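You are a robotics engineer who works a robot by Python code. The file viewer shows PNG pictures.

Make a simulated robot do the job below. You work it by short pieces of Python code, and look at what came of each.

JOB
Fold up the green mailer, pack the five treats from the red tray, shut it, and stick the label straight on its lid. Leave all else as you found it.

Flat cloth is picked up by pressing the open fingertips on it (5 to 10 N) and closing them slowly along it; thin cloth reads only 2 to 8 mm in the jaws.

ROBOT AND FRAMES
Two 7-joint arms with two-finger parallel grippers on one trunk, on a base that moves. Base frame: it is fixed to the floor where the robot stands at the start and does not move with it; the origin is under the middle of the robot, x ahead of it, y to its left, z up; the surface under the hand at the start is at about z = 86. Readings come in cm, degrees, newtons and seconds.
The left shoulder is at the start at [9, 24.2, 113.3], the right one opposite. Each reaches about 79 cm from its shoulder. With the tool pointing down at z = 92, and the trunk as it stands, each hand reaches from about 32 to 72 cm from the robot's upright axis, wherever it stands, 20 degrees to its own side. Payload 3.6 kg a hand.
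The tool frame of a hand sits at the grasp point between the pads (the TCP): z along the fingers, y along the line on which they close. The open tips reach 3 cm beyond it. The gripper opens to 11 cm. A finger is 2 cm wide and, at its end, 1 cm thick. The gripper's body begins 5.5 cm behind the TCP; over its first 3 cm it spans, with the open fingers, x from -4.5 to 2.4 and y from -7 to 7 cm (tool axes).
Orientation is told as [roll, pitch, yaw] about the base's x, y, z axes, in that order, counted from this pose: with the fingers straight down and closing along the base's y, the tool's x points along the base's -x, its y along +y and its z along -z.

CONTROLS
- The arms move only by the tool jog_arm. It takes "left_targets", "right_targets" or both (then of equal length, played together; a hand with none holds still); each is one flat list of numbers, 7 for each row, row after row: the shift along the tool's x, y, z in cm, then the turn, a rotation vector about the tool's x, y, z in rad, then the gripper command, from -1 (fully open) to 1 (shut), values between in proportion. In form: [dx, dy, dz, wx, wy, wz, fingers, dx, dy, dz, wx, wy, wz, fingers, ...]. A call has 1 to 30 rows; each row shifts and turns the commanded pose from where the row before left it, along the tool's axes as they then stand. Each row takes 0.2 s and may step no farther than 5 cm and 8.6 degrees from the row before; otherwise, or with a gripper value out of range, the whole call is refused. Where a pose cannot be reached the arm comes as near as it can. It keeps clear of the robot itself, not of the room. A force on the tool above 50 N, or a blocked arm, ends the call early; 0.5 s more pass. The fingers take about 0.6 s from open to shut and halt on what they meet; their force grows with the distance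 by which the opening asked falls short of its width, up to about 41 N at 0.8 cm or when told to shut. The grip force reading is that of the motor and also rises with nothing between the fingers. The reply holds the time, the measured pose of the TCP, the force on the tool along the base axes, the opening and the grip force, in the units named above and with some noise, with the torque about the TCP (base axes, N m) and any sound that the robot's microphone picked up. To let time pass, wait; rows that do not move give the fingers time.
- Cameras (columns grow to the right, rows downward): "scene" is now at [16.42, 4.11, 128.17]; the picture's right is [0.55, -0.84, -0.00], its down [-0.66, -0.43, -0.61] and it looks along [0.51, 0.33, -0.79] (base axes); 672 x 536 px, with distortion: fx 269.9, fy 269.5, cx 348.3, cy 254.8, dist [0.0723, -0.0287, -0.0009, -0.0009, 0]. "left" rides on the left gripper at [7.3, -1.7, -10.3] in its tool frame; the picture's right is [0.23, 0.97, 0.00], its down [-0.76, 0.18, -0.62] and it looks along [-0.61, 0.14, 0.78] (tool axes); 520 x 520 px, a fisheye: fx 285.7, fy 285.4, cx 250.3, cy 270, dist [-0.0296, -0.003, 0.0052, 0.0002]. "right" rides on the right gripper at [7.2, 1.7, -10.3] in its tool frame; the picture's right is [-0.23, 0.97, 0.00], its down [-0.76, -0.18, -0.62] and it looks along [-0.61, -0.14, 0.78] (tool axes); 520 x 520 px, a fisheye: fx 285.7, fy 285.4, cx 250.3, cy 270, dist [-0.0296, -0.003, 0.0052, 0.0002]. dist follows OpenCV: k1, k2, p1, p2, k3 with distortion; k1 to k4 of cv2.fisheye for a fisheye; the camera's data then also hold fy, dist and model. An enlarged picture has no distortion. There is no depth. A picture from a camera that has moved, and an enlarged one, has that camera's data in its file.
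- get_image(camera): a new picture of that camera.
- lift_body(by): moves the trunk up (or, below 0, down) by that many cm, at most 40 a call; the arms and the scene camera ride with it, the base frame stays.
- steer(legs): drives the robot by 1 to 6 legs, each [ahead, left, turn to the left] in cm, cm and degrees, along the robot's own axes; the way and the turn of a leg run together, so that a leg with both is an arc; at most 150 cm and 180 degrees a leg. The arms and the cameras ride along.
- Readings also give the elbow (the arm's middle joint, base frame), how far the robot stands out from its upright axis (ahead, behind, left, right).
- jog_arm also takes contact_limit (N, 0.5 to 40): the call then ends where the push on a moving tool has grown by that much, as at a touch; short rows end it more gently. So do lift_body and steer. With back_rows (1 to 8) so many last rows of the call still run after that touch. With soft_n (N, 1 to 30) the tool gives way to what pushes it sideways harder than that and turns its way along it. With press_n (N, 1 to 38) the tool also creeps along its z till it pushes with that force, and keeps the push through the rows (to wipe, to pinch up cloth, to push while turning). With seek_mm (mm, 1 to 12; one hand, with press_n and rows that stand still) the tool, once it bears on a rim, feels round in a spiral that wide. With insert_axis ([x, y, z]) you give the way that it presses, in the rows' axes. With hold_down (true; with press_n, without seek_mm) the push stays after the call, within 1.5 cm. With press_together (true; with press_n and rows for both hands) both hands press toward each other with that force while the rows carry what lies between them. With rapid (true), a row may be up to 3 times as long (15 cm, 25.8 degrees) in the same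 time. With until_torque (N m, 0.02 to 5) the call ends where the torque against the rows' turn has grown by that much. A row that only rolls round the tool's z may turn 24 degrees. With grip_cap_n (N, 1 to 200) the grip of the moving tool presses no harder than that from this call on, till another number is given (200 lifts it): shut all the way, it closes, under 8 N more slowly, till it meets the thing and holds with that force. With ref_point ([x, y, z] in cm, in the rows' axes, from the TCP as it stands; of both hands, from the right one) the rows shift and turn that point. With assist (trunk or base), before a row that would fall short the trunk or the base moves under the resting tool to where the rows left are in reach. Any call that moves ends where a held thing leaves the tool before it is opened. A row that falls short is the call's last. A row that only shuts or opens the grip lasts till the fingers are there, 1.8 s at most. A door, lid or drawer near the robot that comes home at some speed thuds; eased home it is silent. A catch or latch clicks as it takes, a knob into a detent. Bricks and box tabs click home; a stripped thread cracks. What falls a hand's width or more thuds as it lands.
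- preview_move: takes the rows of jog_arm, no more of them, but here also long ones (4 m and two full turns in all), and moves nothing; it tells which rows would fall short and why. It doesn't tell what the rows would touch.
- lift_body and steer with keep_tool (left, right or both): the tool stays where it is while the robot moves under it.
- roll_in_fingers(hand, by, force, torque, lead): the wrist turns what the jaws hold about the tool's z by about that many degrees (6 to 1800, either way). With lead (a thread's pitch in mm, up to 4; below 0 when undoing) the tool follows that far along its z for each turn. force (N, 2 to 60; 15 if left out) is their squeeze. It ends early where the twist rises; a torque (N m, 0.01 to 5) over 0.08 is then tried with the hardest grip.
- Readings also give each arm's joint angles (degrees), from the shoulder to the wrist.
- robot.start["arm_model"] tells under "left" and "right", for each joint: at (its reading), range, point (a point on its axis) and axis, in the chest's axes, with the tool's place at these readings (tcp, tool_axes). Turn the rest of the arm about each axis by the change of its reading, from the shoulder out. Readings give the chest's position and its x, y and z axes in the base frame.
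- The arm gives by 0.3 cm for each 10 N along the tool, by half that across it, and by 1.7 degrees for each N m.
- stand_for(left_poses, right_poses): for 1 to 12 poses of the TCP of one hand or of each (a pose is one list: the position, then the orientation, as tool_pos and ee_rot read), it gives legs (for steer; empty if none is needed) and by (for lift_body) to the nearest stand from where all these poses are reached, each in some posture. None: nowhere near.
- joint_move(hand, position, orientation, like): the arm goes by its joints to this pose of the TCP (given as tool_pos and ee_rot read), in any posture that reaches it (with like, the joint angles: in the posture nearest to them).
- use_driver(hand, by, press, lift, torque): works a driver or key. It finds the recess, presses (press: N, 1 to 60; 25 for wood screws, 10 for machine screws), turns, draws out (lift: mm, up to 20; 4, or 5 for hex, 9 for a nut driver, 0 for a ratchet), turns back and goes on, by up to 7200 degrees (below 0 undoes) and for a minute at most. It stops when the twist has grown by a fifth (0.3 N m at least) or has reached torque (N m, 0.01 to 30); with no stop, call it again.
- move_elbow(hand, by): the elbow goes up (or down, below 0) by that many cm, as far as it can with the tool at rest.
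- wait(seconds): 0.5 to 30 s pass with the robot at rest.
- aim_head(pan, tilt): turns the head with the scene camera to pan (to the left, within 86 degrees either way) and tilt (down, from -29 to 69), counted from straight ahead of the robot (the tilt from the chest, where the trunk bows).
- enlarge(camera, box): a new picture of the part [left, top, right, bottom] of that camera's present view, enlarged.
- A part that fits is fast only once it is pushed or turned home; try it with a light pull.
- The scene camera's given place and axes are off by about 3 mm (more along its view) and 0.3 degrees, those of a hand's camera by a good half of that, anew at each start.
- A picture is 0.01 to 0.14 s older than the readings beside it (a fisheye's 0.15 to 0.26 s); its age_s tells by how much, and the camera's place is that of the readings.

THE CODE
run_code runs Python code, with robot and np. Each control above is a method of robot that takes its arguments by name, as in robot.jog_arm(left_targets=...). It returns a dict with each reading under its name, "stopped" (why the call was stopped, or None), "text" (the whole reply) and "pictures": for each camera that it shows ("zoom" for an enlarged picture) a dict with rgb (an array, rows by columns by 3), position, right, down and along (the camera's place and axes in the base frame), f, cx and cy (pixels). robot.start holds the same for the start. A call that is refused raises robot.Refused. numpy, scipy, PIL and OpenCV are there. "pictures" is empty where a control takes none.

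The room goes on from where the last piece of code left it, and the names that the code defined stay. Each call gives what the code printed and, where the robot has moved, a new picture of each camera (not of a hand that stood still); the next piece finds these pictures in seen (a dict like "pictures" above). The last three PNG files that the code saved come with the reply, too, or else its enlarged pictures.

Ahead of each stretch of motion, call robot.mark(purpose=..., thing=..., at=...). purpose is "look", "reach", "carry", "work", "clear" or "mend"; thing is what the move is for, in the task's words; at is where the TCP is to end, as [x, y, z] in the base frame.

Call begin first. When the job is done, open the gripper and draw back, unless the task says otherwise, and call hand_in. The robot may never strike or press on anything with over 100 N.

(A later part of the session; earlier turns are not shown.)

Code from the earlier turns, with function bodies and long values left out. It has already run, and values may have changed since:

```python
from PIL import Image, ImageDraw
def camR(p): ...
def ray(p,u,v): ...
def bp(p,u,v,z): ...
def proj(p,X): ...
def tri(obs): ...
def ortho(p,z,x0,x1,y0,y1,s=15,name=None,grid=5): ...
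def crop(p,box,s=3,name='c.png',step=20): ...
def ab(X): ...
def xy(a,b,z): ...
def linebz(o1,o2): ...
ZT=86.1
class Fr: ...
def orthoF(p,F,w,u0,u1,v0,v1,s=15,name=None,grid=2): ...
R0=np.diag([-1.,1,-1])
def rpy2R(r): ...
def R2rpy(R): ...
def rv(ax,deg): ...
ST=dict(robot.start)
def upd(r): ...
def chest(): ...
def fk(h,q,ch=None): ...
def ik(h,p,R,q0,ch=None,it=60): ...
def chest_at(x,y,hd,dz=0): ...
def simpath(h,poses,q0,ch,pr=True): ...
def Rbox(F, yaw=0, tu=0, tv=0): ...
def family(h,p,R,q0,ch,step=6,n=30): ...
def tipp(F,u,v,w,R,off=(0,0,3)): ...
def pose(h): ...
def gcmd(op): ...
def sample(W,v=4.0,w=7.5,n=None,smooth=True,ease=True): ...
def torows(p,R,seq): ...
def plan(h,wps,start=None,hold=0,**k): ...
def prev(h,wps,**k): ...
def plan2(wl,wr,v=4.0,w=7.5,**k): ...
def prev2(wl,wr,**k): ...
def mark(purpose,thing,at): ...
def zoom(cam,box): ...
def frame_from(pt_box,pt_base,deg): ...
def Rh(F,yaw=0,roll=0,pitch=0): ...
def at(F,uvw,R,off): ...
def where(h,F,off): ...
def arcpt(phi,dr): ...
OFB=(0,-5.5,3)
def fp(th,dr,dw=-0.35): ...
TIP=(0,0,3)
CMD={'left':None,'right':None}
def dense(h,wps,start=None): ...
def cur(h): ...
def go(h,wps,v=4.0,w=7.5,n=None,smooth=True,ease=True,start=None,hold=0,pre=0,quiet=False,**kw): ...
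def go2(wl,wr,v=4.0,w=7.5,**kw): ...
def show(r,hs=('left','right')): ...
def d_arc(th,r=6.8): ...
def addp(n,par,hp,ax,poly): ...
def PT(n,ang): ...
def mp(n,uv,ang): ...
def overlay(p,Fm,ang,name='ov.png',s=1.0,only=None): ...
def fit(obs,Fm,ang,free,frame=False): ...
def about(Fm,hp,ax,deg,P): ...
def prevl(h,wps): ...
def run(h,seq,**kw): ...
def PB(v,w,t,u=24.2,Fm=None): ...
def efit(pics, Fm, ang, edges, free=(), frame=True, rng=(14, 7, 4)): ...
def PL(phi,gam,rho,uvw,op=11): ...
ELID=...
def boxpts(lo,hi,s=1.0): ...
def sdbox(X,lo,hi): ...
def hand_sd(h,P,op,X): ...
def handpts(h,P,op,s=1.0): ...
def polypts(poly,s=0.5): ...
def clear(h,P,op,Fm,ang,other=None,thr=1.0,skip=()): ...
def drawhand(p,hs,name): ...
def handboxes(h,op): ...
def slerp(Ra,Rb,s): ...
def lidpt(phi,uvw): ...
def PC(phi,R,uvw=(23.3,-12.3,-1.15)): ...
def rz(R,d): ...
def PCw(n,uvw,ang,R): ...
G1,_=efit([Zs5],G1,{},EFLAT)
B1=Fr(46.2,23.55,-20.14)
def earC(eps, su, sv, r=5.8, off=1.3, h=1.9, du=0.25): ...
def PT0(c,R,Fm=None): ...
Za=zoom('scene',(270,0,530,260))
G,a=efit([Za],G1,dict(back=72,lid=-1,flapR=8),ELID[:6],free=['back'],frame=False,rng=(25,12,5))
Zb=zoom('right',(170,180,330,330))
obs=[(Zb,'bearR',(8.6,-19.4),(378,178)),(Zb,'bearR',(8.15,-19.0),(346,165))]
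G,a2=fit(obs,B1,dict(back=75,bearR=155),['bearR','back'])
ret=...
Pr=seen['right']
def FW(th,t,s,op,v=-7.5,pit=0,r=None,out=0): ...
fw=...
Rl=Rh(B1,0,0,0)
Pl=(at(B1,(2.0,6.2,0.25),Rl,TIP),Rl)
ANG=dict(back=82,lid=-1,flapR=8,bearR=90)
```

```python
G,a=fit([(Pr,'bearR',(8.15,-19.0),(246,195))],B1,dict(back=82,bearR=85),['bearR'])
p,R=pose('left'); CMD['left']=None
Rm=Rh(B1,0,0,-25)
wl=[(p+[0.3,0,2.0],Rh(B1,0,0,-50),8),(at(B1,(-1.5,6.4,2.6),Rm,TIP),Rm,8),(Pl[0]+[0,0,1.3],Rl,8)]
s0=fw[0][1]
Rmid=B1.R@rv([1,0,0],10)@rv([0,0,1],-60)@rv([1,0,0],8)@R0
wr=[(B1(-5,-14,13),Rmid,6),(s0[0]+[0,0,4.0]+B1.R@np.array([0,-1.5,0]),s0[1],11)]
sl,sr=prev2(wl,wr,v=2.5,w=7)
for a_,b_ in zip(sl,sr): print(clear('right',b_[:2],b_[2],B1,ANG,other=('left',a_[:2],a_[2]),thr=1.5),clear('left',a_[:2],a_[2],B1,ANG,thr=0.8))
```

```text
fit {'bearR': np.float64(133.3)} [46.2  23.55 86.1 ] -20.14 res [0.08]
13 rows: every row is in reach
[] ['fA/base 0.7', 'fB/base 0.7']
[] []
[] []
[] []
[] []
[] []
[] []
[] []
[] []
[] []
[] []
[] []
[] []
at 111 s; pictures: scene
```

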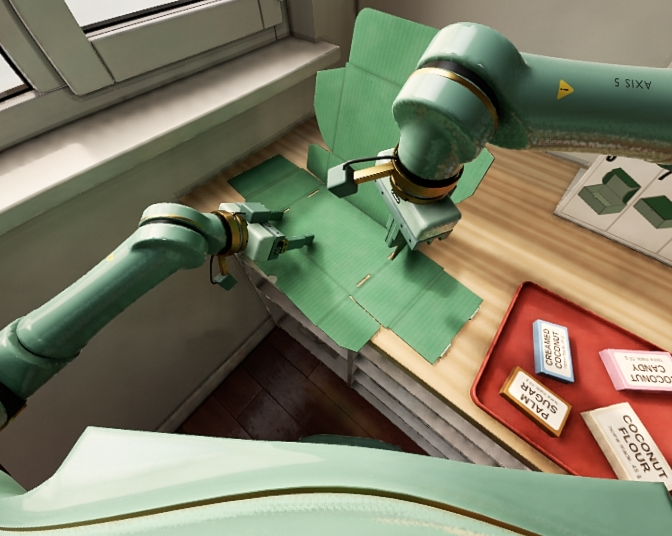

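```python
G,a=fit([(seen['right'],'bearR',(8.15,-19.0),(246,195))],B1,dict(back=82,bearR=85),['bearR'])
mark('reach','front wall of the green mailer',wr[-1][0])
r=go2(wl,wr,v=2.5,w=7)
p,R=cur('left')
r=go('left',[(p-[0,0,1.3],R)],n=3,ease=False,hold=4,press_n=22,hold_down=True)
print(where('left',B1,TIP))
Zb=zoom('right',(60,60,400,330))
```

```text
fit {'bearR': np.float64(76.3)} [46.2  23.55 86.1 ] -20.14 res [0.31]
t 114.4 stopped: None
  left [50.44, 28.62, 89.65] [0.2, 0.9, -19.8] F [1.2, -0.5, 0.3] T [0.0, -0.01, 0.0] op 8.01 gf 0.0 
     q [80.0, 16.2, -64.4, 76.5, 112.5, -130.8, 60.5] elb [ 16.  46. 103.]
  right [31.74, 18.49, 93.17] [20.1, 7.4, -109.8] F [-0.2, 0.1, 0.0] T [0.0, 0.0, 0.02] op 10.98 gf 0.0 
     q [104.9, -6.2, -97.1, 110.4, -144.9, 120.4, 26.5] elb [ 43.   7. 115.]
   miss left [ 0.23 -0.06 -1.  ]
   miss right [-0.14 -0.03 -0.36]
t 116.0 stopped: None
  left [50.37, 28.86, 89.34] [0.0, 0.6, -19.7] F [-5.2, 1.3, 20.7] T [-0.23, 0.09, 0.02] op 8.0 gf 0.0 
     q [79.4, 16.2, -64.0, 76.2, 111.4, -129.8, 59.3] elb [ 16.  46. 103.]
  * left_mean force [-4.91, 2.31, 24.56]
  * left_still pressing with 22
  * right_mean force [0.16, -0.06, -0.29]
   rows 7 miss [-0.07  0.24  0.99] 0.4 deg
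[2.06 6.42 0.24]
at 116 s; pictures: scene, right, left, 183_zoom.png
```

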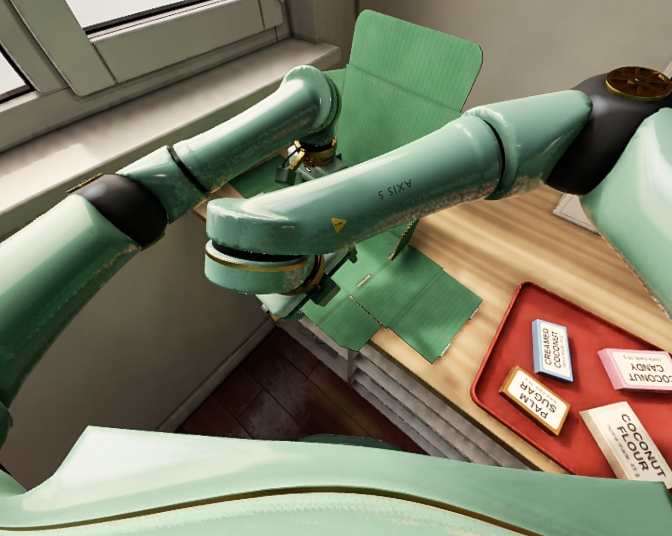

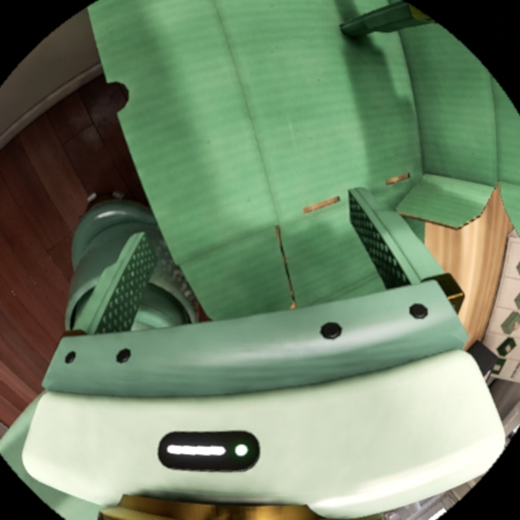

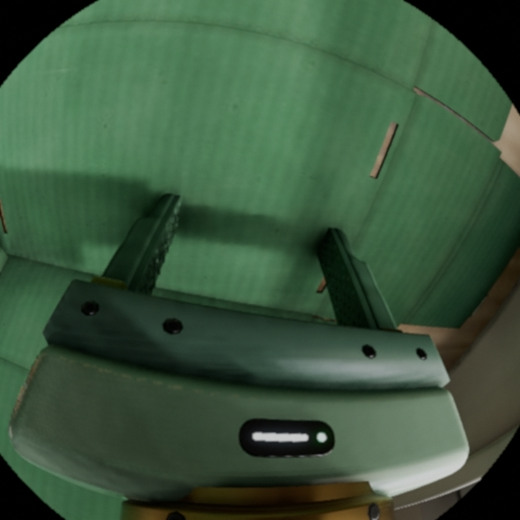

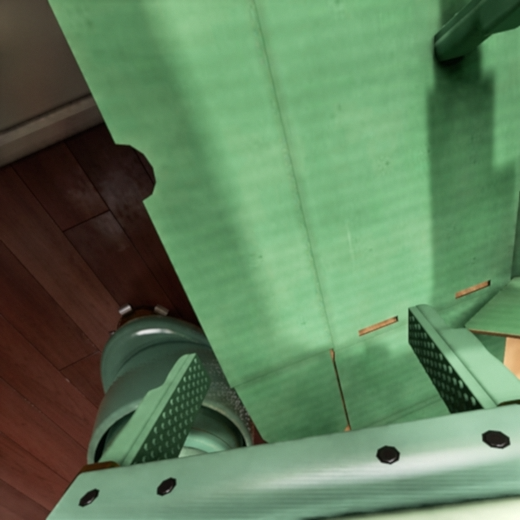

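```python
for px in[(144,200),(232,389),(50,0),(333,352),(256,0)]: print(B1.inv(bp(Zb,*px,ZT+0.25)))
```

```text
[-15.83  -0.94   0.25]
[-15.89 -12.05   0.25]
[-15.83   5.45   0.25]
[ -8.23 -12.24   0.25]
[-7.97  4.54  0.25]
at 116 s; pictures: none, as the robot has not moved
```

```python
B1=Fr(*B1(-0.15,0,0)[:2],B1.deg)
st=FW(0,20,1.3,11,out=0.9,pit=8)
fw=[(st[0]+[0,0,1.8],st[1],11),st,FW(2,20,1.4,11,pit=8),FW(20,20,1.8,11,pit=8),FW(45,16,2.2,11,pit=12),FW(70,9,2.3,9,pit=16),FW(95,4,0,6.5,r=5.6,pit=19),FW(120,0,0,5,r=5.8,pit=20),FW(136,0,0,4.5,r=6.1,pit=20)]
mark('work','front wall of the green mailer',fw[-1][0])
r=go('right',fw,v=1.4,w=6,hold=2)
print(where('right',B1,(0,-2.25,3)))
```

```text
t 119.9 stopped: None
  right [41.17, 15.98, 93.5] [-0.3, 19.5, -109.9] F [-3.1, 2.0, 1.6] T [0.07, 0.12, -0.05] op 4.59 gf 1.5 
     q [95.9, 21.6, -87.8, 114.9, -135.6, 93.1, 16.4] elb [ 51.  -6. 111.]
  * left_mean force [2.58, -1.26, 20.8]
  * left_still pressing with 22
  * right_mean force [-2.79, 2.16, 2.89]
   rows 17 miss [-0.61 -0.11 -0.09] 0.7 deg
[-4.24 -7.85  4.58]
at 120 s; pictures: scene, right
```

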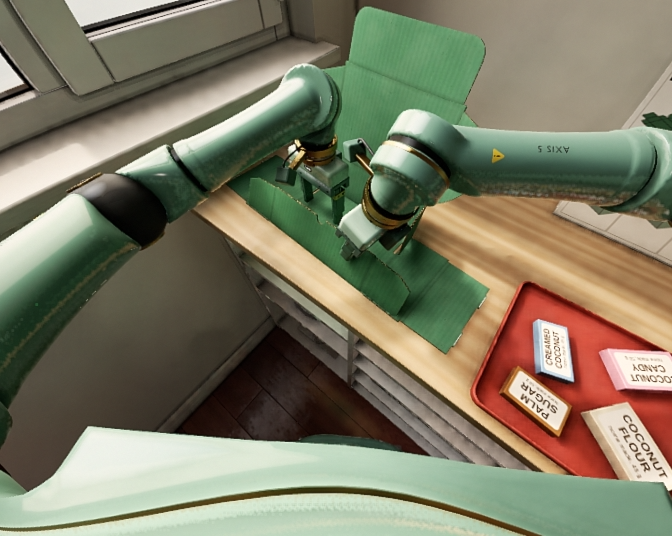

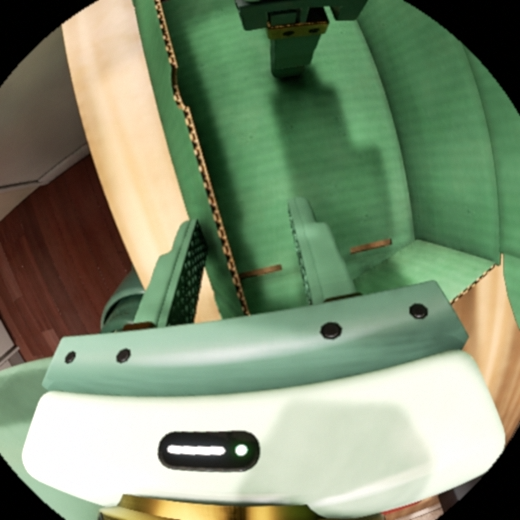

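```python
ESIDE=[('innR',(-7.6,-20.6),(-7.3,-28.2)),('innR',(7.6,-20.6),(7.3,-28.2)),('innR',(-2.2,-28.2),(2.2,-28.2)),('innR',(-7.3,-28.2),(-5.9,-28.2)),('outR',(8,-15),(8,-19.9))]
Zs5=zoom('scene',(220,130,510,370))
G1,_=efit([Zs5],Fr(46.9,23.6,-17),{},ESIDE,rng=(25,14,7,4))
EFR=[('front',(-15.6,-3),(-15.6,11.9)),('fearL',(-8.6,19.4),(-13.8,19.4)),('fearR',(-8.6,-19.4),(-13.8,-19.4)),('front',(-7.9,-11),(-7.9,11))]
overlay(Zs5,G1,dict(ANG,front=128,bearR=78),'o1.png',s=1.4)
Image.fromarray(zoom('right',(130,0,450,320))['rgb']).save('o2.png')
```

```text
efit {} [47.22 23.17] -16.54 n 32 med px 0.47
at 120 s; pictures: o1.png, o2.png
```

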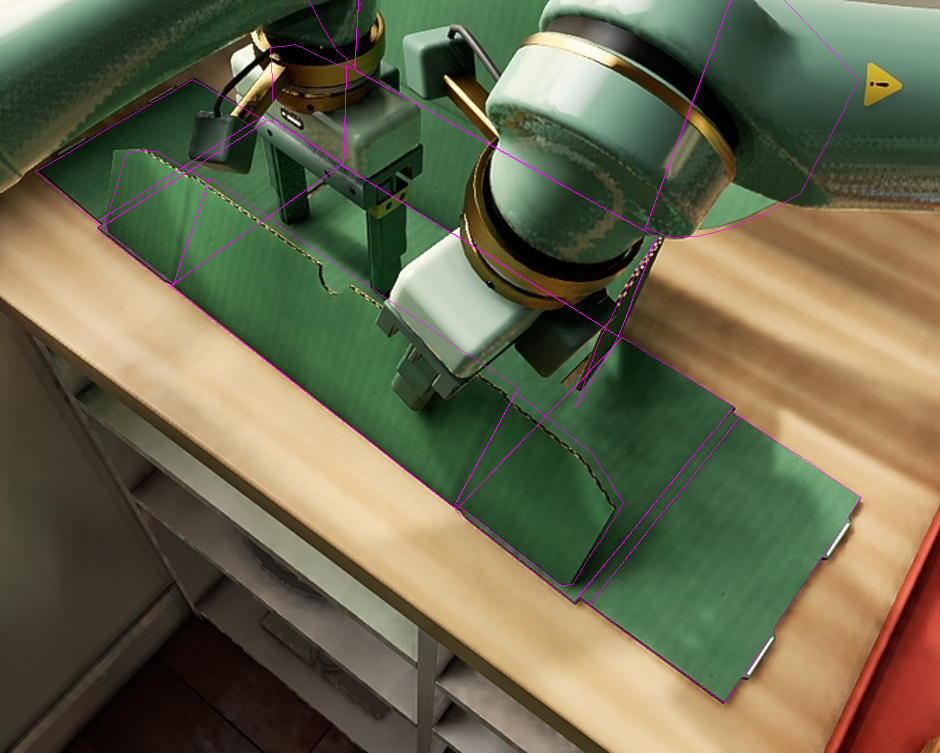

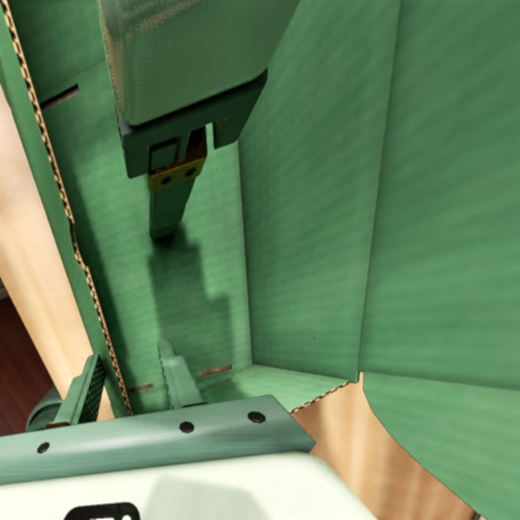

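```python
B1=Fr(46.92,23.13,-16.54)
c=where('right',B1,(0,-2.25,3)); pc=B1.inv(cur('right')[0]+cur('right')[1]@np.array([0,-2.25,3])); print(c,pc)
rr=np.hypot(c[0]+7.9,c[2]-0.25); print(rr,np.degrees(np.arctan2(c[2]-0.25,-(c[0]+7.9))))
# the pad's lowest corner (pitch 20) is 0.34 lower than its middle
def FW2(th,r):
    w=FW(th,0,0,4.5,v=c[1],r=r,pit=19); return (w[0]+[0,0,0.34],w[1],4.5)
fw=[FW2(131,5.4),FW2(140,5.5),FW2(150,5.6)]
for th,w in zip((131,140,150),fw): print(clear('right',w[:2],4.5,B1,dict(ANG,front=th,bearR=78),other=('left',pose('left'),8),thr=1.0))
mark('work','front wall of the green mailer',fw[-1][0])
r=go('right',fw,v=0.5,w=3,hold=3,contact_limit=14)
print(where('right',B1,(0,-2.25,3)))
Zs5=zoom('scene',(220,130,510,370))
G1,_=efit([Zs5],G1,{},ESIDE,rng=(25,14,7,4))
G,a=efit([Zs5],G1,dict(front=142),[('front',(-15.6,1.5),(-15.6,11.9)),('fearR',(-8.6,-19.4),(-13.8,-19.4)),('fearR',(-13.8,-19.4),(-15,-16.9))],free=['front','fearR'],frame=False)
overlay(Zs5,G1,dict(ANG,**a),'o1.png',s=1.4)
```

```text
[-5.68 -7.36  4.58] [-5.11 -7.05  4.67]
4.868844381326745 117.12809580680066
['fB/front 0.4']
['fB/front 0.4']
['fB/front 0.3']
t 122.3 stopped: None
  right [43.03, 15.39, 92.61] [-0.5, 18.9, -106.6] F [-4.8, 2.4, 6.9] T [0.13, 0.32, -0.01] op 4.62 gf 3.2 
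     q [95.2, 23.7, -88.1, 112.2, -132.8, 90.5, 9.3] elb [ 51.  -7. 110.]
  * left_mean force [3.86, -0.96, 22.48]
  * left_still pressing with 22
  * right_mean force [-5.29, 2.4, 7.65]
   rows 11 miss [-0.63 -0.01  0.07] 0.5 deg
[-3.8  -7.56  3.69]
efit {} [47.21 23.18] -16.54 n 32 med px 0.47
efit {'front': 143.0, 'fearR': -10.5} [47.21 23.18] -16.54 n 22 med px 1.51
at 122 s; pictures: scene, right, o1.png
```

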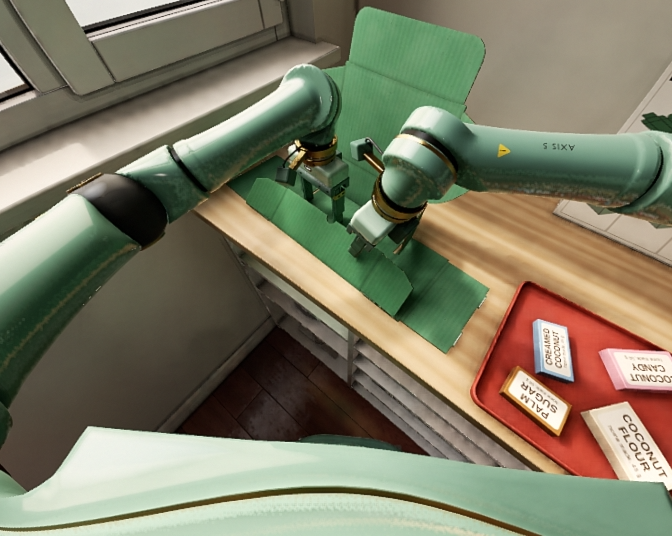

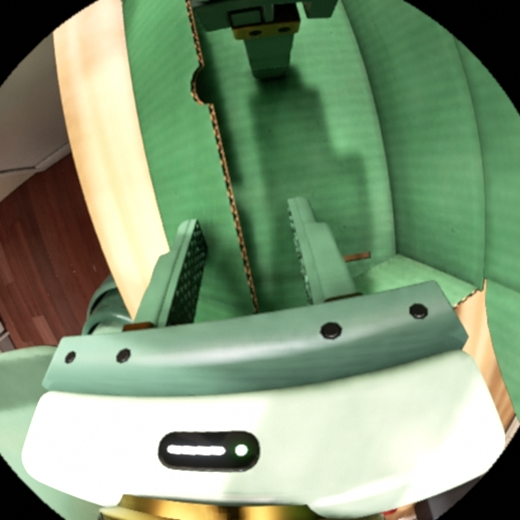

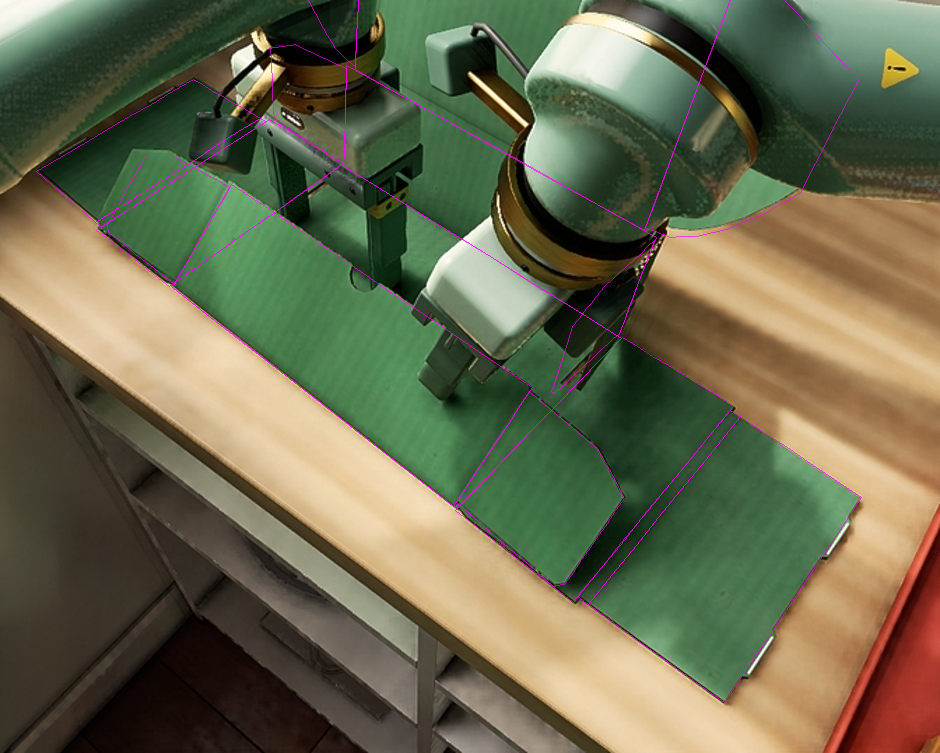

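```python
p,R=cur('right')
r=go('right',[(p+B1.R@np.array([0.3,0,-0.65]),R)],n=3,ease=False,hold=3,contact_limit=10)
print(where('right',B1,(0,-2.25,3)))
Zs5=zoom('scene',(220,130,510,370))
G,a=efit([Zs5],G1,dict(front=147,fearR=-15),[('front',(-15.6,1.5),(-15.6,11.9)),('fearR',(-8.6,-19.4),(-13.8,-19.4)),('fearR',(-13.8,-19.4),(-15,-16.9))],free=['front','fearR'],frame=False)
def RF(yaw,lean_v=0,lean_u=0,Fm=None):
    # lean_v>0: hand leans toward -v ; lean_u>0: hand leans toward -u (the robot)
    return (Fm or B1).R@rv([0,1,0],-lean_u)@rv([1,0,0],lean_v)@rv([0,0,1],yaw)@R0
up=[FW(125,0,0,5,v=-7.3,r=6.2,pit=18),FW(95,3,0,5,v=-8,r=7.0,pit=15),(B1(-8.5,-11,13.2),RF(-80,12),3)]
sw=[(-25,RF(-70,12,4)),(0,RF(-70,12,8)),(30,RF(-70,12,8)),(60,RF(-70,12,4)),(90,RF(-70,10,0)),(120,RF(-70,8,-6)),(140,RF(-70,5,-10)),(160,RF(-70,4,-12))]
we=[PT0(earC(e,-1,-1,r=5.5,h=1.9,du=0.15),R) for e,R in sw]
pre=PT0((-12.3,-16,9.8),RF(-72,12,2))
A2=dict(ANG,bearR=78)
for (e,R),w in zip(sw,we): print(e,[c for c in clear('right',w[:2],0,B1,dict(A2,front=(87 if e<0 else 90 if e<100 else 82),fearR=max(e,-5)),other=('left',pose('left'),8),thr=1.0) if c[0]!='f'])
prevl('right',up+[pre]+we); simpath('right',[w[:2] for w in up+[pre]+we],ST['right_joint angles'],chest());
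```

```text
t 123.7 stopped: None
  right [43.39, 15.39, 92.31] [-0.7, 19.0, -106.5] F [-5.5, 1.8, 12.7] T [0.14, 0.46, 0.02] op 4.62 gf 2.8 
     q [94.7, 24.0, -88.2, 111.8, -132.7, 89.8, 8.8] elb [ 51.  -8. 110.]
  * left_mean force [4.95, -0.83, 21.97]
  * left_still pressing with 22
  * right_mean force [-6.12, 1.55, 12.43]
   rows 6 miss [-0.56  0.08  0.42] 0.7 deg
[-3.47 -7.46  3.4 ]
efit {'front': 146.2, 'fearR': -17.7} [47.21 23.18] -16.54 n 21 med px 1.94
-25 ['table 0.9']
0 ['sA/fearR -0.0', 'table 0.9']
30 ['sA/fearR 0.3', 'table 0.9']
60 ['sA/fearR 0.2', 'table 0.9']
90 ['sA/fearR 0.2', 'sB/fearR 0.7', 'table 1.0']
120 ['sA/fearR 0.9', 'sB/fearR 0.6', 'table 1.0', 'cam/OTHER 1.2']
140 ['sB/fearR 0.4', 'table 0.9', 'cam/OTHER -0.1']
160 ['sB/fearR 0.3', 'table 0.9', 'cam/OTHER 0.2']
every row is in reach
right err 0.0 max 0.0 [  98.   22.  -87.  112. -131.   93.    9.] elbow [ 51.  -7. 111.] wrist [ 38.  19. 112.]
right err 0.0 max 0.0 [ 102.   17.  -88.  114. -132.  100.   14.] elbow [ 50.  -4. 114.] wrist [ 34.  20. 115.]
right err 0.0 max 0.0 [ 106.   16.  -86.  118. -124.  103.    7.] elbow [ 49.  -4. 116.] wrist [ 31.  19. 118.]
right err 0.0 max 0.0 [ 107.   16.  -87.  132. -127.  104.   12.] elbow [ 49.  -4. 116.] wrist [ 26.  13. 117.]
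right err 0.0 max 0.0 [ 100.   16.  -99.  133. -140.   99.   14.] elbow [ 50.  -4. 112.] wrist [ 26.  13. 109.]
right err 0.0 max 0.0 [ 103.   18. -102.  135. -142.  100.   14.] elbow [ 50.  -5. 113.] wrist [ 27.  12. 109.]
right err 0.0 max 0.0 [ 103.   23. -102.  133. -141.   97.    9.] elbow [ 51.  -8. 114.] wrist [ 30.  12. 109.]
right err 0.0 max 0.0 [ 102.   27. -100.  127. -135.   92.    1.] elbow [ 51. -10. 113.] wrist [ 34.  13. 109.]
right err 0.0 max 0.0 [ 101.   26.  -98.  118. -127.   90.   -7.] elbow [ 51.  -9. 113.] wrist [ 37.  16. 109.]
right err 0.0 max 0.0 [  99.   22.  -95.  108. -120.   89.  -14.] elbow [ 51.  -7. 112.] wrist [ 39.  20. 109.]
right err 0.0 max 0.0 [  98.   18.  -94.  100. -114.   91.  -18.] elbow [ 50.  -5. 111.] wrist [ 40.  22. 109.]
right err 0.0 max 0.0 [  97.   14.  -93.   96. -113.   92.  -19.] elbow [ 49.  -3. 111.] wrist [ 40.  24. 109.]
at 124 s; pictures: scene, right, 193_zoom.png
```

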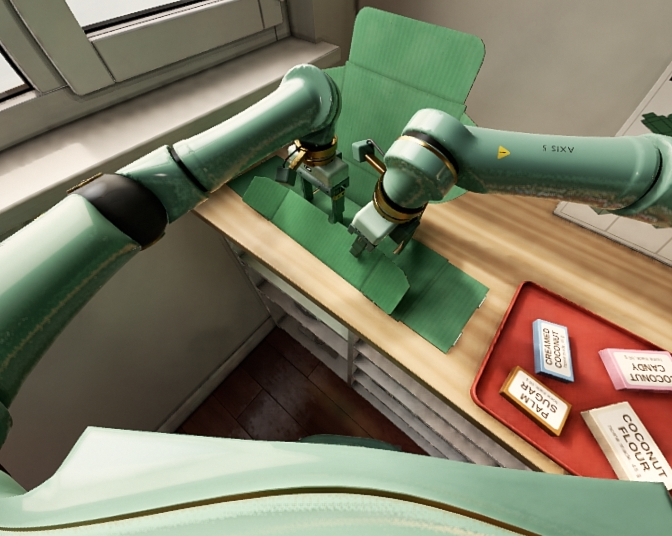

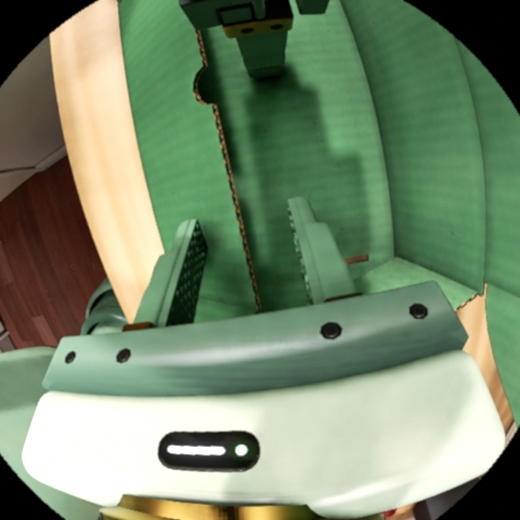

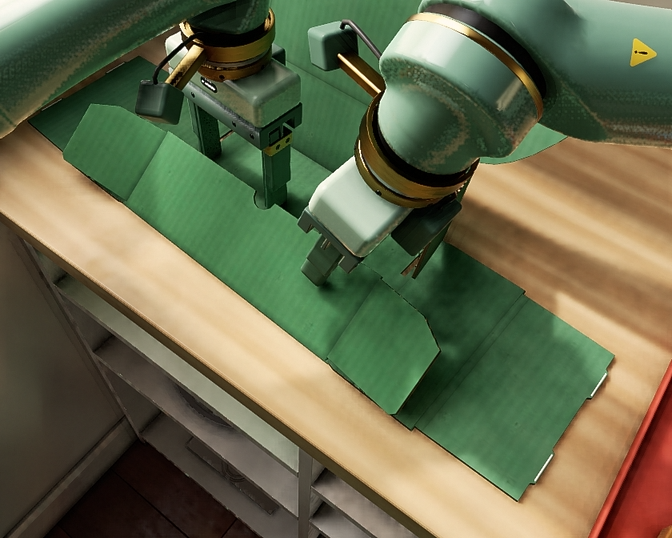

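```python
up=[FW(125,0,0,5,v=-7.3,r=6.2,pit=18),FW(95,3,0,5,v=-8,r=7.2,pit=15),(B1(-8.5,-11.5,13.0),RF(-75,12),4)]
pre=PT0((-12.0,-16.5,9.0),RF(-55,12,3))
mark('reach','right front ear of the green mailer',pre[0])
r=go('right',up+[pre],v=2.2,w=7,hold=2)
Zs5=zoom('scene',(220,130,510,370))
G1,_=efit([Zs5],G1,{},ESIDE[1:],rng=(25,14,7,4))
for f0 in(78,88): G,a=efit([Zs5],G1,dict(front=f0),[('front',(-15.6,1.5),(-15.6,11.9)),('fearL',(-8.6,19.4),(-13.8,19.4)),('fearL',(-13.8,19.4),(-15,16.9))],free=['front','fearL'],frame=False)
overlay(Zs5,G1,dict(A2,**a),'o1.png',s=1.4)
```

```text
t 127.3 stopped: None
  right [30.13, 10.35, 97.21] [9.3, 7.6, -70.3] F [0.0, -0.2, -0.6] T [-0.03, -0.03, 0.01] op 0.01 gf 32.3 
     q [109.2, 15.9, -90.4, 133.4, -126.3, 101.0, -1.8] elb [ 50.  -4. 117.]
  * left_mean force [1.0, -0.91, 23.11]
  * left_still pressing with 22
  * right_mean force [-0.05, -0.03, 0.07]
   rows 13 miss [-0.34  0.05 -0.14] 0.5 deg
efit {} [47.11 23.2 ] -16.42 n 17 med px 0.03
efit {'front': 77.9, 'fearL': -2.7} [47.11 23.2 ] -16.42 n 21 med px 0.40
efit {'front': 77.9, 'fearL': -2.7} [47.11 23.2 ] -16.42 n 21 med px 0.42
at 127 s; pictures: scene, right, o1.png
```

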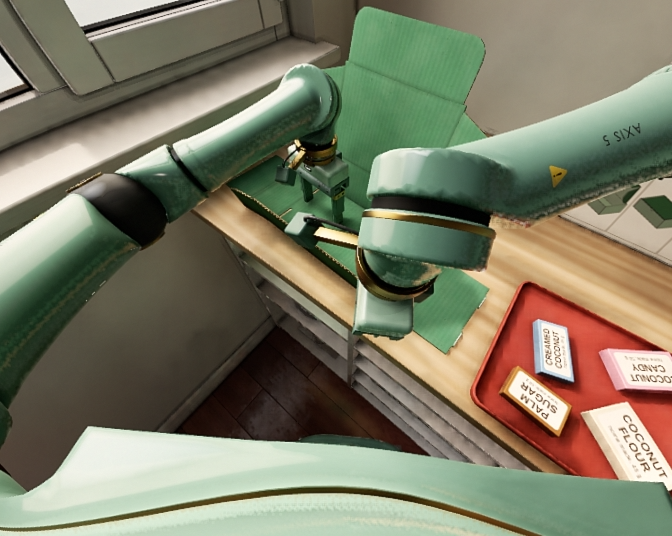

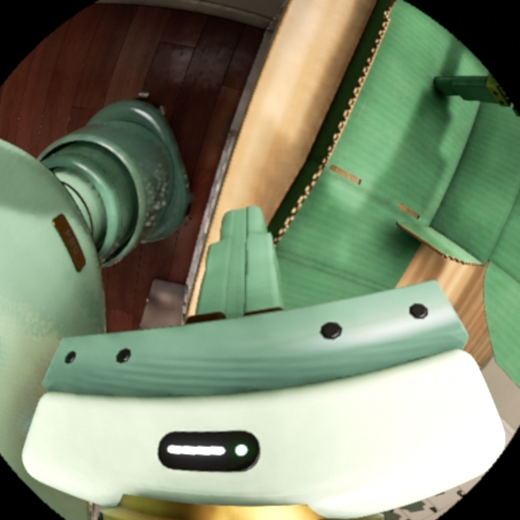

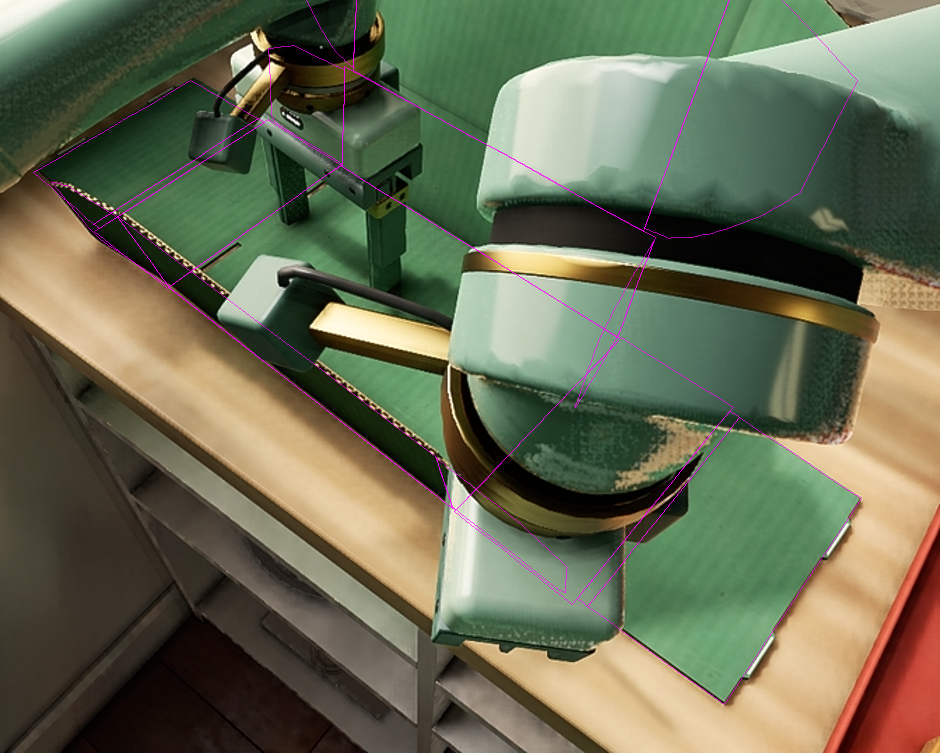

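```python
CMD['right']=None; r=upd(robot.wait(seconds=0.5))
sw=[(0,RF(-48,12,10)),(30,RF(-42,12,10)),(60,RF(-35,13,5)),(90,RF(-28,12,0)),(120,RF(-20,10,-6)),(142,RF(-15,7,-10)),(164,RF(-12,5,-12))]
we=[PT0((-12.0,-16.8,3.5),RF(-52,12,8))]+[PT0(earC(e,-1,-1,r=5.4,h=1.9,du=0.15),R) for e,R in sw]
for (e,R),w in zip([(-20,0)]+sw,we): print(e,[c for c in clear('right',w[:2],0,B1,dict(A2,front=(78 if e<0 else 90 if e<100 else 75),fearR=max(e,-5)),other=('left',pose('left'),8),thr=1.0) if c[0]!='f' or e<0])
prevl('right',we)
mark('work','right front ear of the green mailer',we[-1][0])
r=go('right',we,v=1.6,w=6,hold=3)
print(where('right',B1,(0,0,2.3)),earC(164,-1,-1,r=5.4,h=1.9,du=0.15))
Zb=zoom('right',(140,100,380,340))
```

```text
-20 ['sA/fearR 0.7']
0 ['sA/fearR 0.1', 'table 0.9']
30 ['sA/fearR 0.2', 'table 0.9']
60 ['sA/fearR 0.3', 'table 0.9']
90 ['sA/fearR 0.1', 'table 0.9']
120 ['sA/fearR 0.4', 'table 0.9']
142 ['sA/fearR 0.8', 'table 0.9']
164 ['table 1.0', 'body/OTHER 0.6']
every row is in reach
t 132.1 stopped: None
  right [40.24, 17.41, 90.31] [2.5, 12.7, -29.1] F [-0.4, 0.5, 0.1] T [-0.02, -0.02, 0.03] op 0.01 gf 32.0 
     q [104.4, 13.9, -101.9, 98.0, -103.4, 80.7, -72.2] elb [ 49.  -3. 114.]
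  * left_mean force [0.84, -0.95, 23.04]
  * left_still pressing with 22
  * right_mean force [0.56, -0.54, 0.05]
   rows 21 miss [ 0.04 -0.08  0.07] 0.4 deg
[-5.25 -7.18  1.97] [-5.31 -7.12  1.9 ]
at 132 s; pictures: scene, right, 202_zoom.png
```

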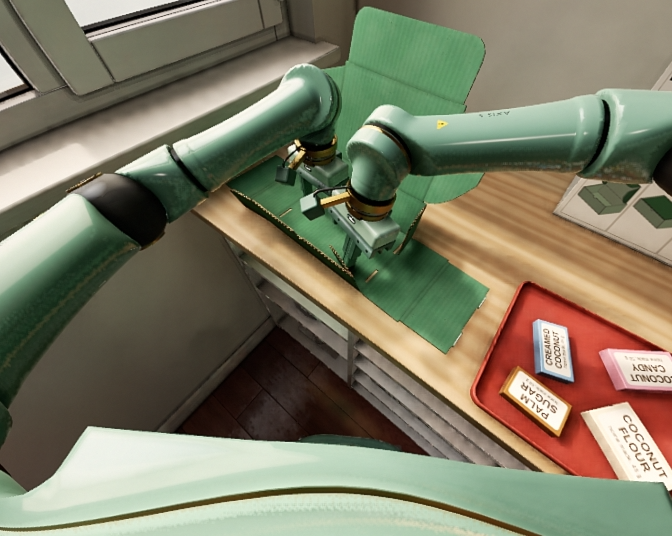

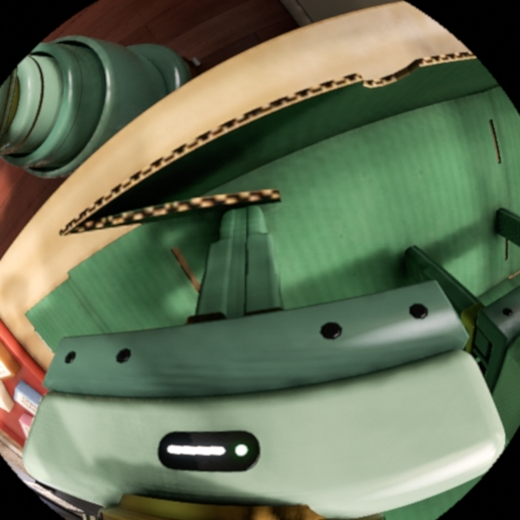

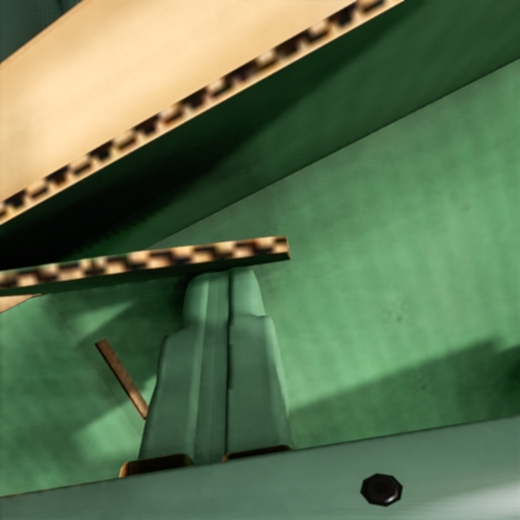

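```python
HW=0.15
def sidept(al,be,r,off=0.15):
    # point on the outer face of the inner panel, r from its crease -> (y outboard, h)
    a=np.radians(al); b=np.radians(al+be/2); c=np.radians(al+be)
    return np.array([12.15+7.8*np.cos(a)+0.65*np.cos(b)+r*np.cos(c)+off*np.sin(c),HW+7.8*np.sin(a)+0.65*np.sin(b)+r*np.sin(c)-off*np.cos(c)])
def SP(s,yh,t,op,u,finger='B',yaw=0,Fm=None):
    # s=-1 right, +1 left; B = outboard finger
    Fm=Fm or B1; R=Fm.R@rv([1,0,0],-s*t)@rv([0,0,1],yaw)@R0; k=s*(1 if finger=='B' else -1)
    return (at(Fm,(u,s*yh[0],yh[1]),R,(0,k*op/2,3)),R,op)
def onpad(al,be,t,sl): return sidept(al,be,7.6)-sl*np.array([np.sin(np.radians(t)),np.cos(np.radians(t))])
def sang(n,al,be): return {'out'+n:al,'bri'+n:be/2,'inn'+n:be/2}
def rollpath(s,u0):
    a=[(8,0,SP(s,onpad(8,0,36,0.2),36,11,u0)),(20,3,SP(s,onpad(20,3,40,1.3),40,10.5,u0)),(36,4,SP(s,onpad(36,4,43,2.1),43,9,u0*0.75)),(54,5,SP(s,sidept(54,5,5.3),47,7.5,u0*0.5)),(74,5,SP(s,sidept(74,5,5.3),51,6.5,u0*0.3)),(92,6,SP(s,sidept(92,6,5.3),54,6.5,u0*0.2))]
    b=[(95,25,SP(s,sidept(95,25,5.2),56,6.5,0.5)),(95,48,SP(s,sidept(95,48,4.8),54,6.5,0.5))]
    c=[(95,48,SP(s,sidept(95,48,3.8),54,2,0.5)),(95,42,SP(s,sidept(95,42,5.8),50,7,0.5,'A'))]
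    d=[]
    for al,be,t in[(92,65,42),(90,90,32),(90,120,15),(90,150,3),(90,180,0)]:
        A=sidept(al,be,5.7); op=(12.35-A[0])/np.cos(np.radians(t)); d.append((al,be,SP(s,A,t,op,0.3,'A')))
    return a,b,c,d
pa,pb,pc,pd=rollpath(-1,4.2)
A2=dict(back=82,lid=-1,flapR=8,bearR=88,front=80,fearR=88)
for al,be,w in pa+pb+pc+pd: print(al,be,round(w[2],1),clear('right',w[:2],w[2],B1,dict(A2,**sang('R',al,be)),other=('left',pose('left'),8),thr=0.7))
hov=SP(-1,(29.3,1.6),4,11,4.2)
ret=[PT0(earC(135,-1,-1,r=5.5,h=2.4),RF(-14,7,-8)),PT0(earC(108,-1,-1,r=5.8,h=4),RF(-12,10,-3)),PT0(earC(88,-1,-1,r=6.0,h=7),RF(-10,10,0)),PT0((-1.5,-16,11.5),RF(-6,8,0))]
ret+=[(hov[0]+[0,0,7.5],hov[1],10),hov]
prevl('right',ret+[w for _,_,w in pa+pb+pc+pd]); simpath('right',[w[:2] for w in [hov]+[w for _,_,w in pa+pb+pc+pd]],ST['right_joint angles'],chest());
```

```text
8 0 11 ['fB/innR 0.1']
20 3 10.5 ['fB/innR 0.2']
36 4 9 ['fB/innR 0.2', 'sB/innR 0.7']
54 5 7.5 ['fB/innR 0.2']
74 5 6.5 ['fB/innR 0.2']
92 6 6.5 ['fB/innR 0.2']
95 25 6.5 ['fB/innR 0.1']
95 48 6.5 ['fB/innR -0.1']
95 48 2 ['fA/innR 0.7', 'fB/innR -0.1']
95 42 7 ['fB/bearR -0.2', 'fB/outR 0.1', 'fB/briR 0.6', 'fA/innR 0.2']
92 65 8.1 ['fB/fearR 0.6', 'fB/bearR 0.1', 'fB/outR 0.4', 'fA/innR 0.1']
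90 90 7.5 ['fB/fearR 0.5', 'fB/bearR 0.2', 'fB/outR 0.2', 'fA/innR 0.1']
90 120 6.0 ['fB/fearR 0.3', 'fB/bearR 0.2', 'fB/outR 0.2', 'fA/innR 0.2']
90 150 3.8 ['fB/fearR 0.2', 'sB/fearR 0.7', 'fB/bearR 0.1', 'sB/bearR 0.3', 'fB/outR 0.2', 'sB/outR 0.4', 'sB/briR 0.5', 'fA/innR 0.2']
90 180 1.0 ['fB/fearR 0.2', 'sB/fearR 0.5', 'fB/bearR 0.1', 'sB/bearR 0.1', 'fB/outR 0.2', 'sB/outR 0.2', 'sA/briR 0.1', 'sB/briR 0.2', 'fA/innR 0.1', 'sA/innR 0.1']
every row is in reach
right err 0.0 max 0.0 [ 117.   44. -114.  127. -114.   82.  -86.] elbow [ 51. -19. 119.] wrist [ 43.   7. 110.]
right err 0.0 max 0.0 [ 110.   70. -110.  142. -127.   55.  -78.] elbow [ 47. -32. 114.] wrist [ 42.  -4. 109.]
right err 0.0 max 0.0 [ 112.   70. -107.  143. -124.   54.  -78.] elbow [ 47. -32. 115.] wrist [ 42.  -4. 111.]
right err 0.0 max 0.0 [ 114.   67. -103.  143. -123.   54.  -73.] elbow [ 48. -31. 116.] wrist [ 42.  -2. 114.]
right err 0.0 max 0.0 [ 115.   62. -100.  142. -125.   53.  -66.] elbow [ 49. -28. 117.] wrist [ 41.  -1. 115.]
right err 0.0 max 0.0 [ 114.   55.  -97.  140. -131.   53.  -58.] elbow [ 50. -25. 117.] wrist [ 40.   2. 116.]
right err 0.0 max 0.0 [ 111.   48.  -96.  135. -137.   52.  -53.] elbow [ 51. -21. 117.] wrist [ 40.   6. 116.]
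right err 0.0 max 0.0 [ 108.   44.  -95.  132. -143.   51.  -49.] elbow [ 52. -19. 116.] wrist [ 39.   8. 114.]
right err 0.0 max 0.0 [ 107.   40.  -97.  128. -143.   52.  -50.] elbow [ 52. -17. 116.] wrist [ 40.  10. 113.]
right err 0.0 max 0.0 [ 104.   44.  -98.  132. -148.   51.  -48.] elbow [ 52. -19. 114.] wrist [ 39.   7. 111.]
right err 0.0 max 0.0 [ 105.   45. -101.  133. -146.   52.  -50.] elbow [ 52. -19. 114.] wrist [ 39.   7. 110.]
right err 0.0 max 0.0 [ 108.   40. -103.  130. -138.   56.  -55.] elbow [ 52. -17. 116.] wrist [ 39.   9. 111.]
right err 0.0 max 0.0 [ 112.   34. -106.  124. -127.   61.  -62.] elbow [ 52. -14. 118.] wrist [ 40.  12. 111.]
right err 0.0 max 0.0 [ 116.   24. -109.  112. -111.   72.  -75.] elbow [ 50.  -8. 120.] wrist [ 40.  18. 112.]
right err 0.0 max 0.0 [ 117.   17. -112.  104. -103.   80.  -83.] elbow [ 49.  -5. 120.] wrist [ 40.  21. 111.]
right err 0.0 max 0.0 [ 117.   17. -113.  104. -103.   82.  -84.] elbow [ 49.  -5. 120.] wrist [ 40.  21. 110.]
at 132 s; pictures: scene
```

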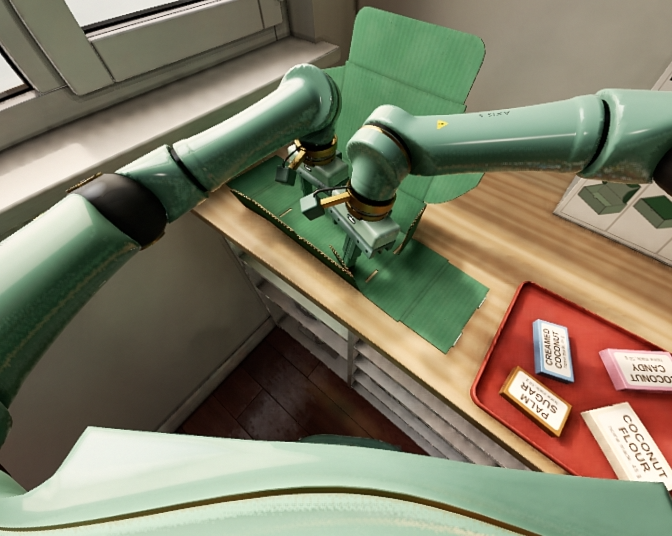

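```python
sq=prev('right',ret,v=2.6,w=7)
for w in sq[6:]: 
    c=clear('right',w[:2],w[2],B1,dict(A2,bearR=76,fearR=80),thr=0.8)
    if c: print(c)
mark('reach','right side wall of the green mailer',hov[0])
r=go('right',ret,v=2.6,w=7,hold=2)
print(where('right',B1,OFB))
Zr=zoom('right',(110,170,230,290))
Zs5=zoom('scene',(220,130,510,370))
```

```text
right 15 rows: every row is in reach
t 135.9 stopped: None
  right [44.2, -1.28, 91.08] [4.2, 0.0, -16.5] F [-0.1, -0.2, 0.1] T [0.0, 0.02, 0.03] op 11.0 gf 0.1 
     q [115.3, 44.6, -112.7, 126.8, -115.6, 83.2, -86.5] elb [ 51. -20. 118.]
  * left_mean force [1.51, -0.96, 21.14]
  * left_still pressing with 22
  * right_mean force [0.06, 0.05, -0.41]
   rows 17 miss [ 0.09 -0.19  0.  ] 0.2 deg
[  4.35 -29.44   1.59]
at 136 s; pictures: scene, right, 208_zoom.png, 209_zoom.png
```

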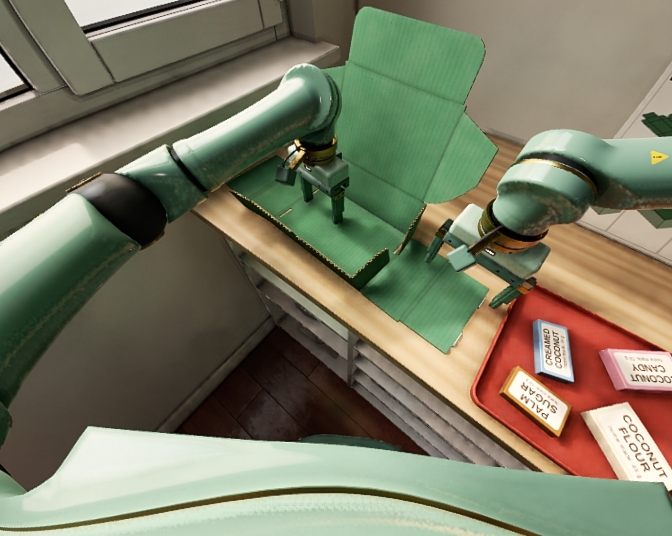

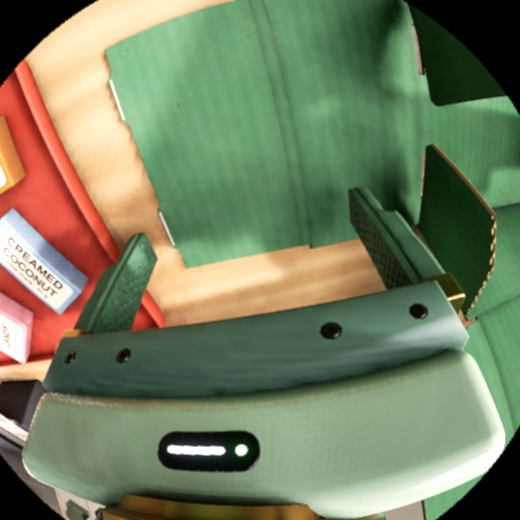

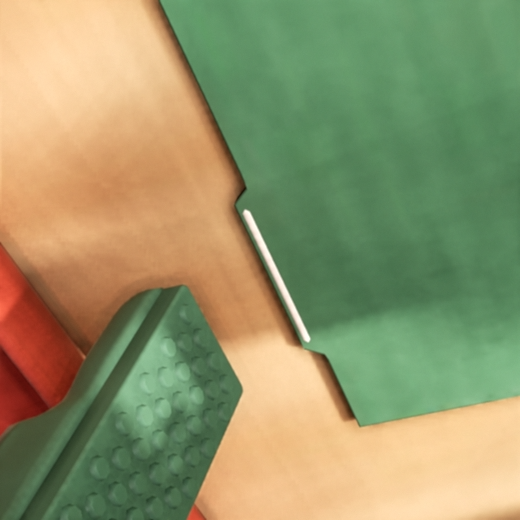

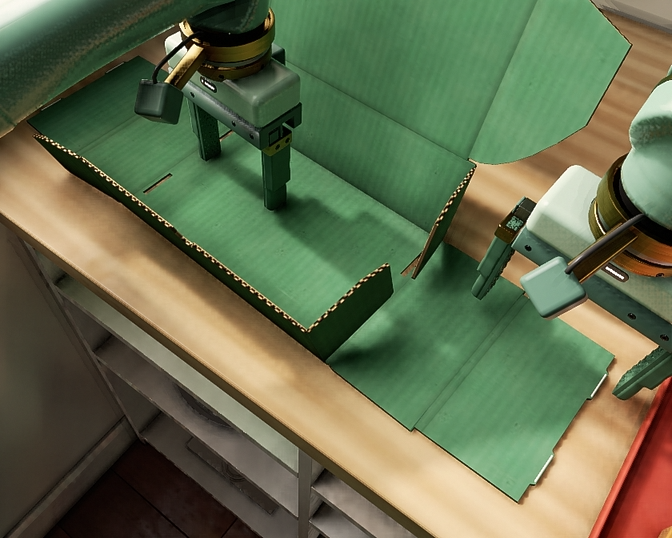

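```python
for px in[(236,207),(303,346),(245,188),(326,355),(361,424),(160,0)]: print(B1.inv(bp(Zr,*px,ZT+0.28)))
c=where('right',B1,OFB)
for px in[(186,287),(242,389)]: print('pad',B1.inv(bp(Zr,*px,ZT+c[2])))
Image.fromarray(zoom('scene',(430,320,480,360))['rgb']).save('o1.png')
Image.fromarray(zoom('right',(145,200,195,255))['rgb']).save('o2.png')
G1,_=efit([Zs5],G1,{},ESIDE,rng=(14,7,4))
G,a=efit([Zs5],G1,dict(front=78,fearR=82,back=82,bearR=78),[('front',(-15.6,1.5),(-15.6,11.9)),('front',(-15.6,-1.5),(-15.6,-11.9)),('fearR',(-8.6,-19.4),(-13.8,-19.4)),('fearR',(-15,-16.9),(-15.35,-12)),('bearR',(15.1,-16.9),(15.45,-12)),('bearR',(13.85,-19.4),(15.1,-16.9))],free=['front','fearR','bearR'],frame=False)
overlay(Zs5,G1,a,'o3.png',s=1.4)
```

```text
[  2.8  -29.06   0.28]
[  5.4  -29.07   0.28]
[  2.54 -28.8    0.28]
[  5.67 -28.78   0.28]
[  7.2  -28.74   0.28]
[ -0.24 -28.75   0.28]
pad [  3.27 -29.77   1.59]
pad [  5.16 -29.77   1.59]
efit {} [47.21 23.16] -16.55 n 29 med px 0.46
efit {'front': 72.8, 'fearR': 81.5, 'bearR': 76.9} [47.21 23.16] -16.55 n 47 med px 0.57
at 136 s; pictures: o1.png, o2.png, o3.png
```

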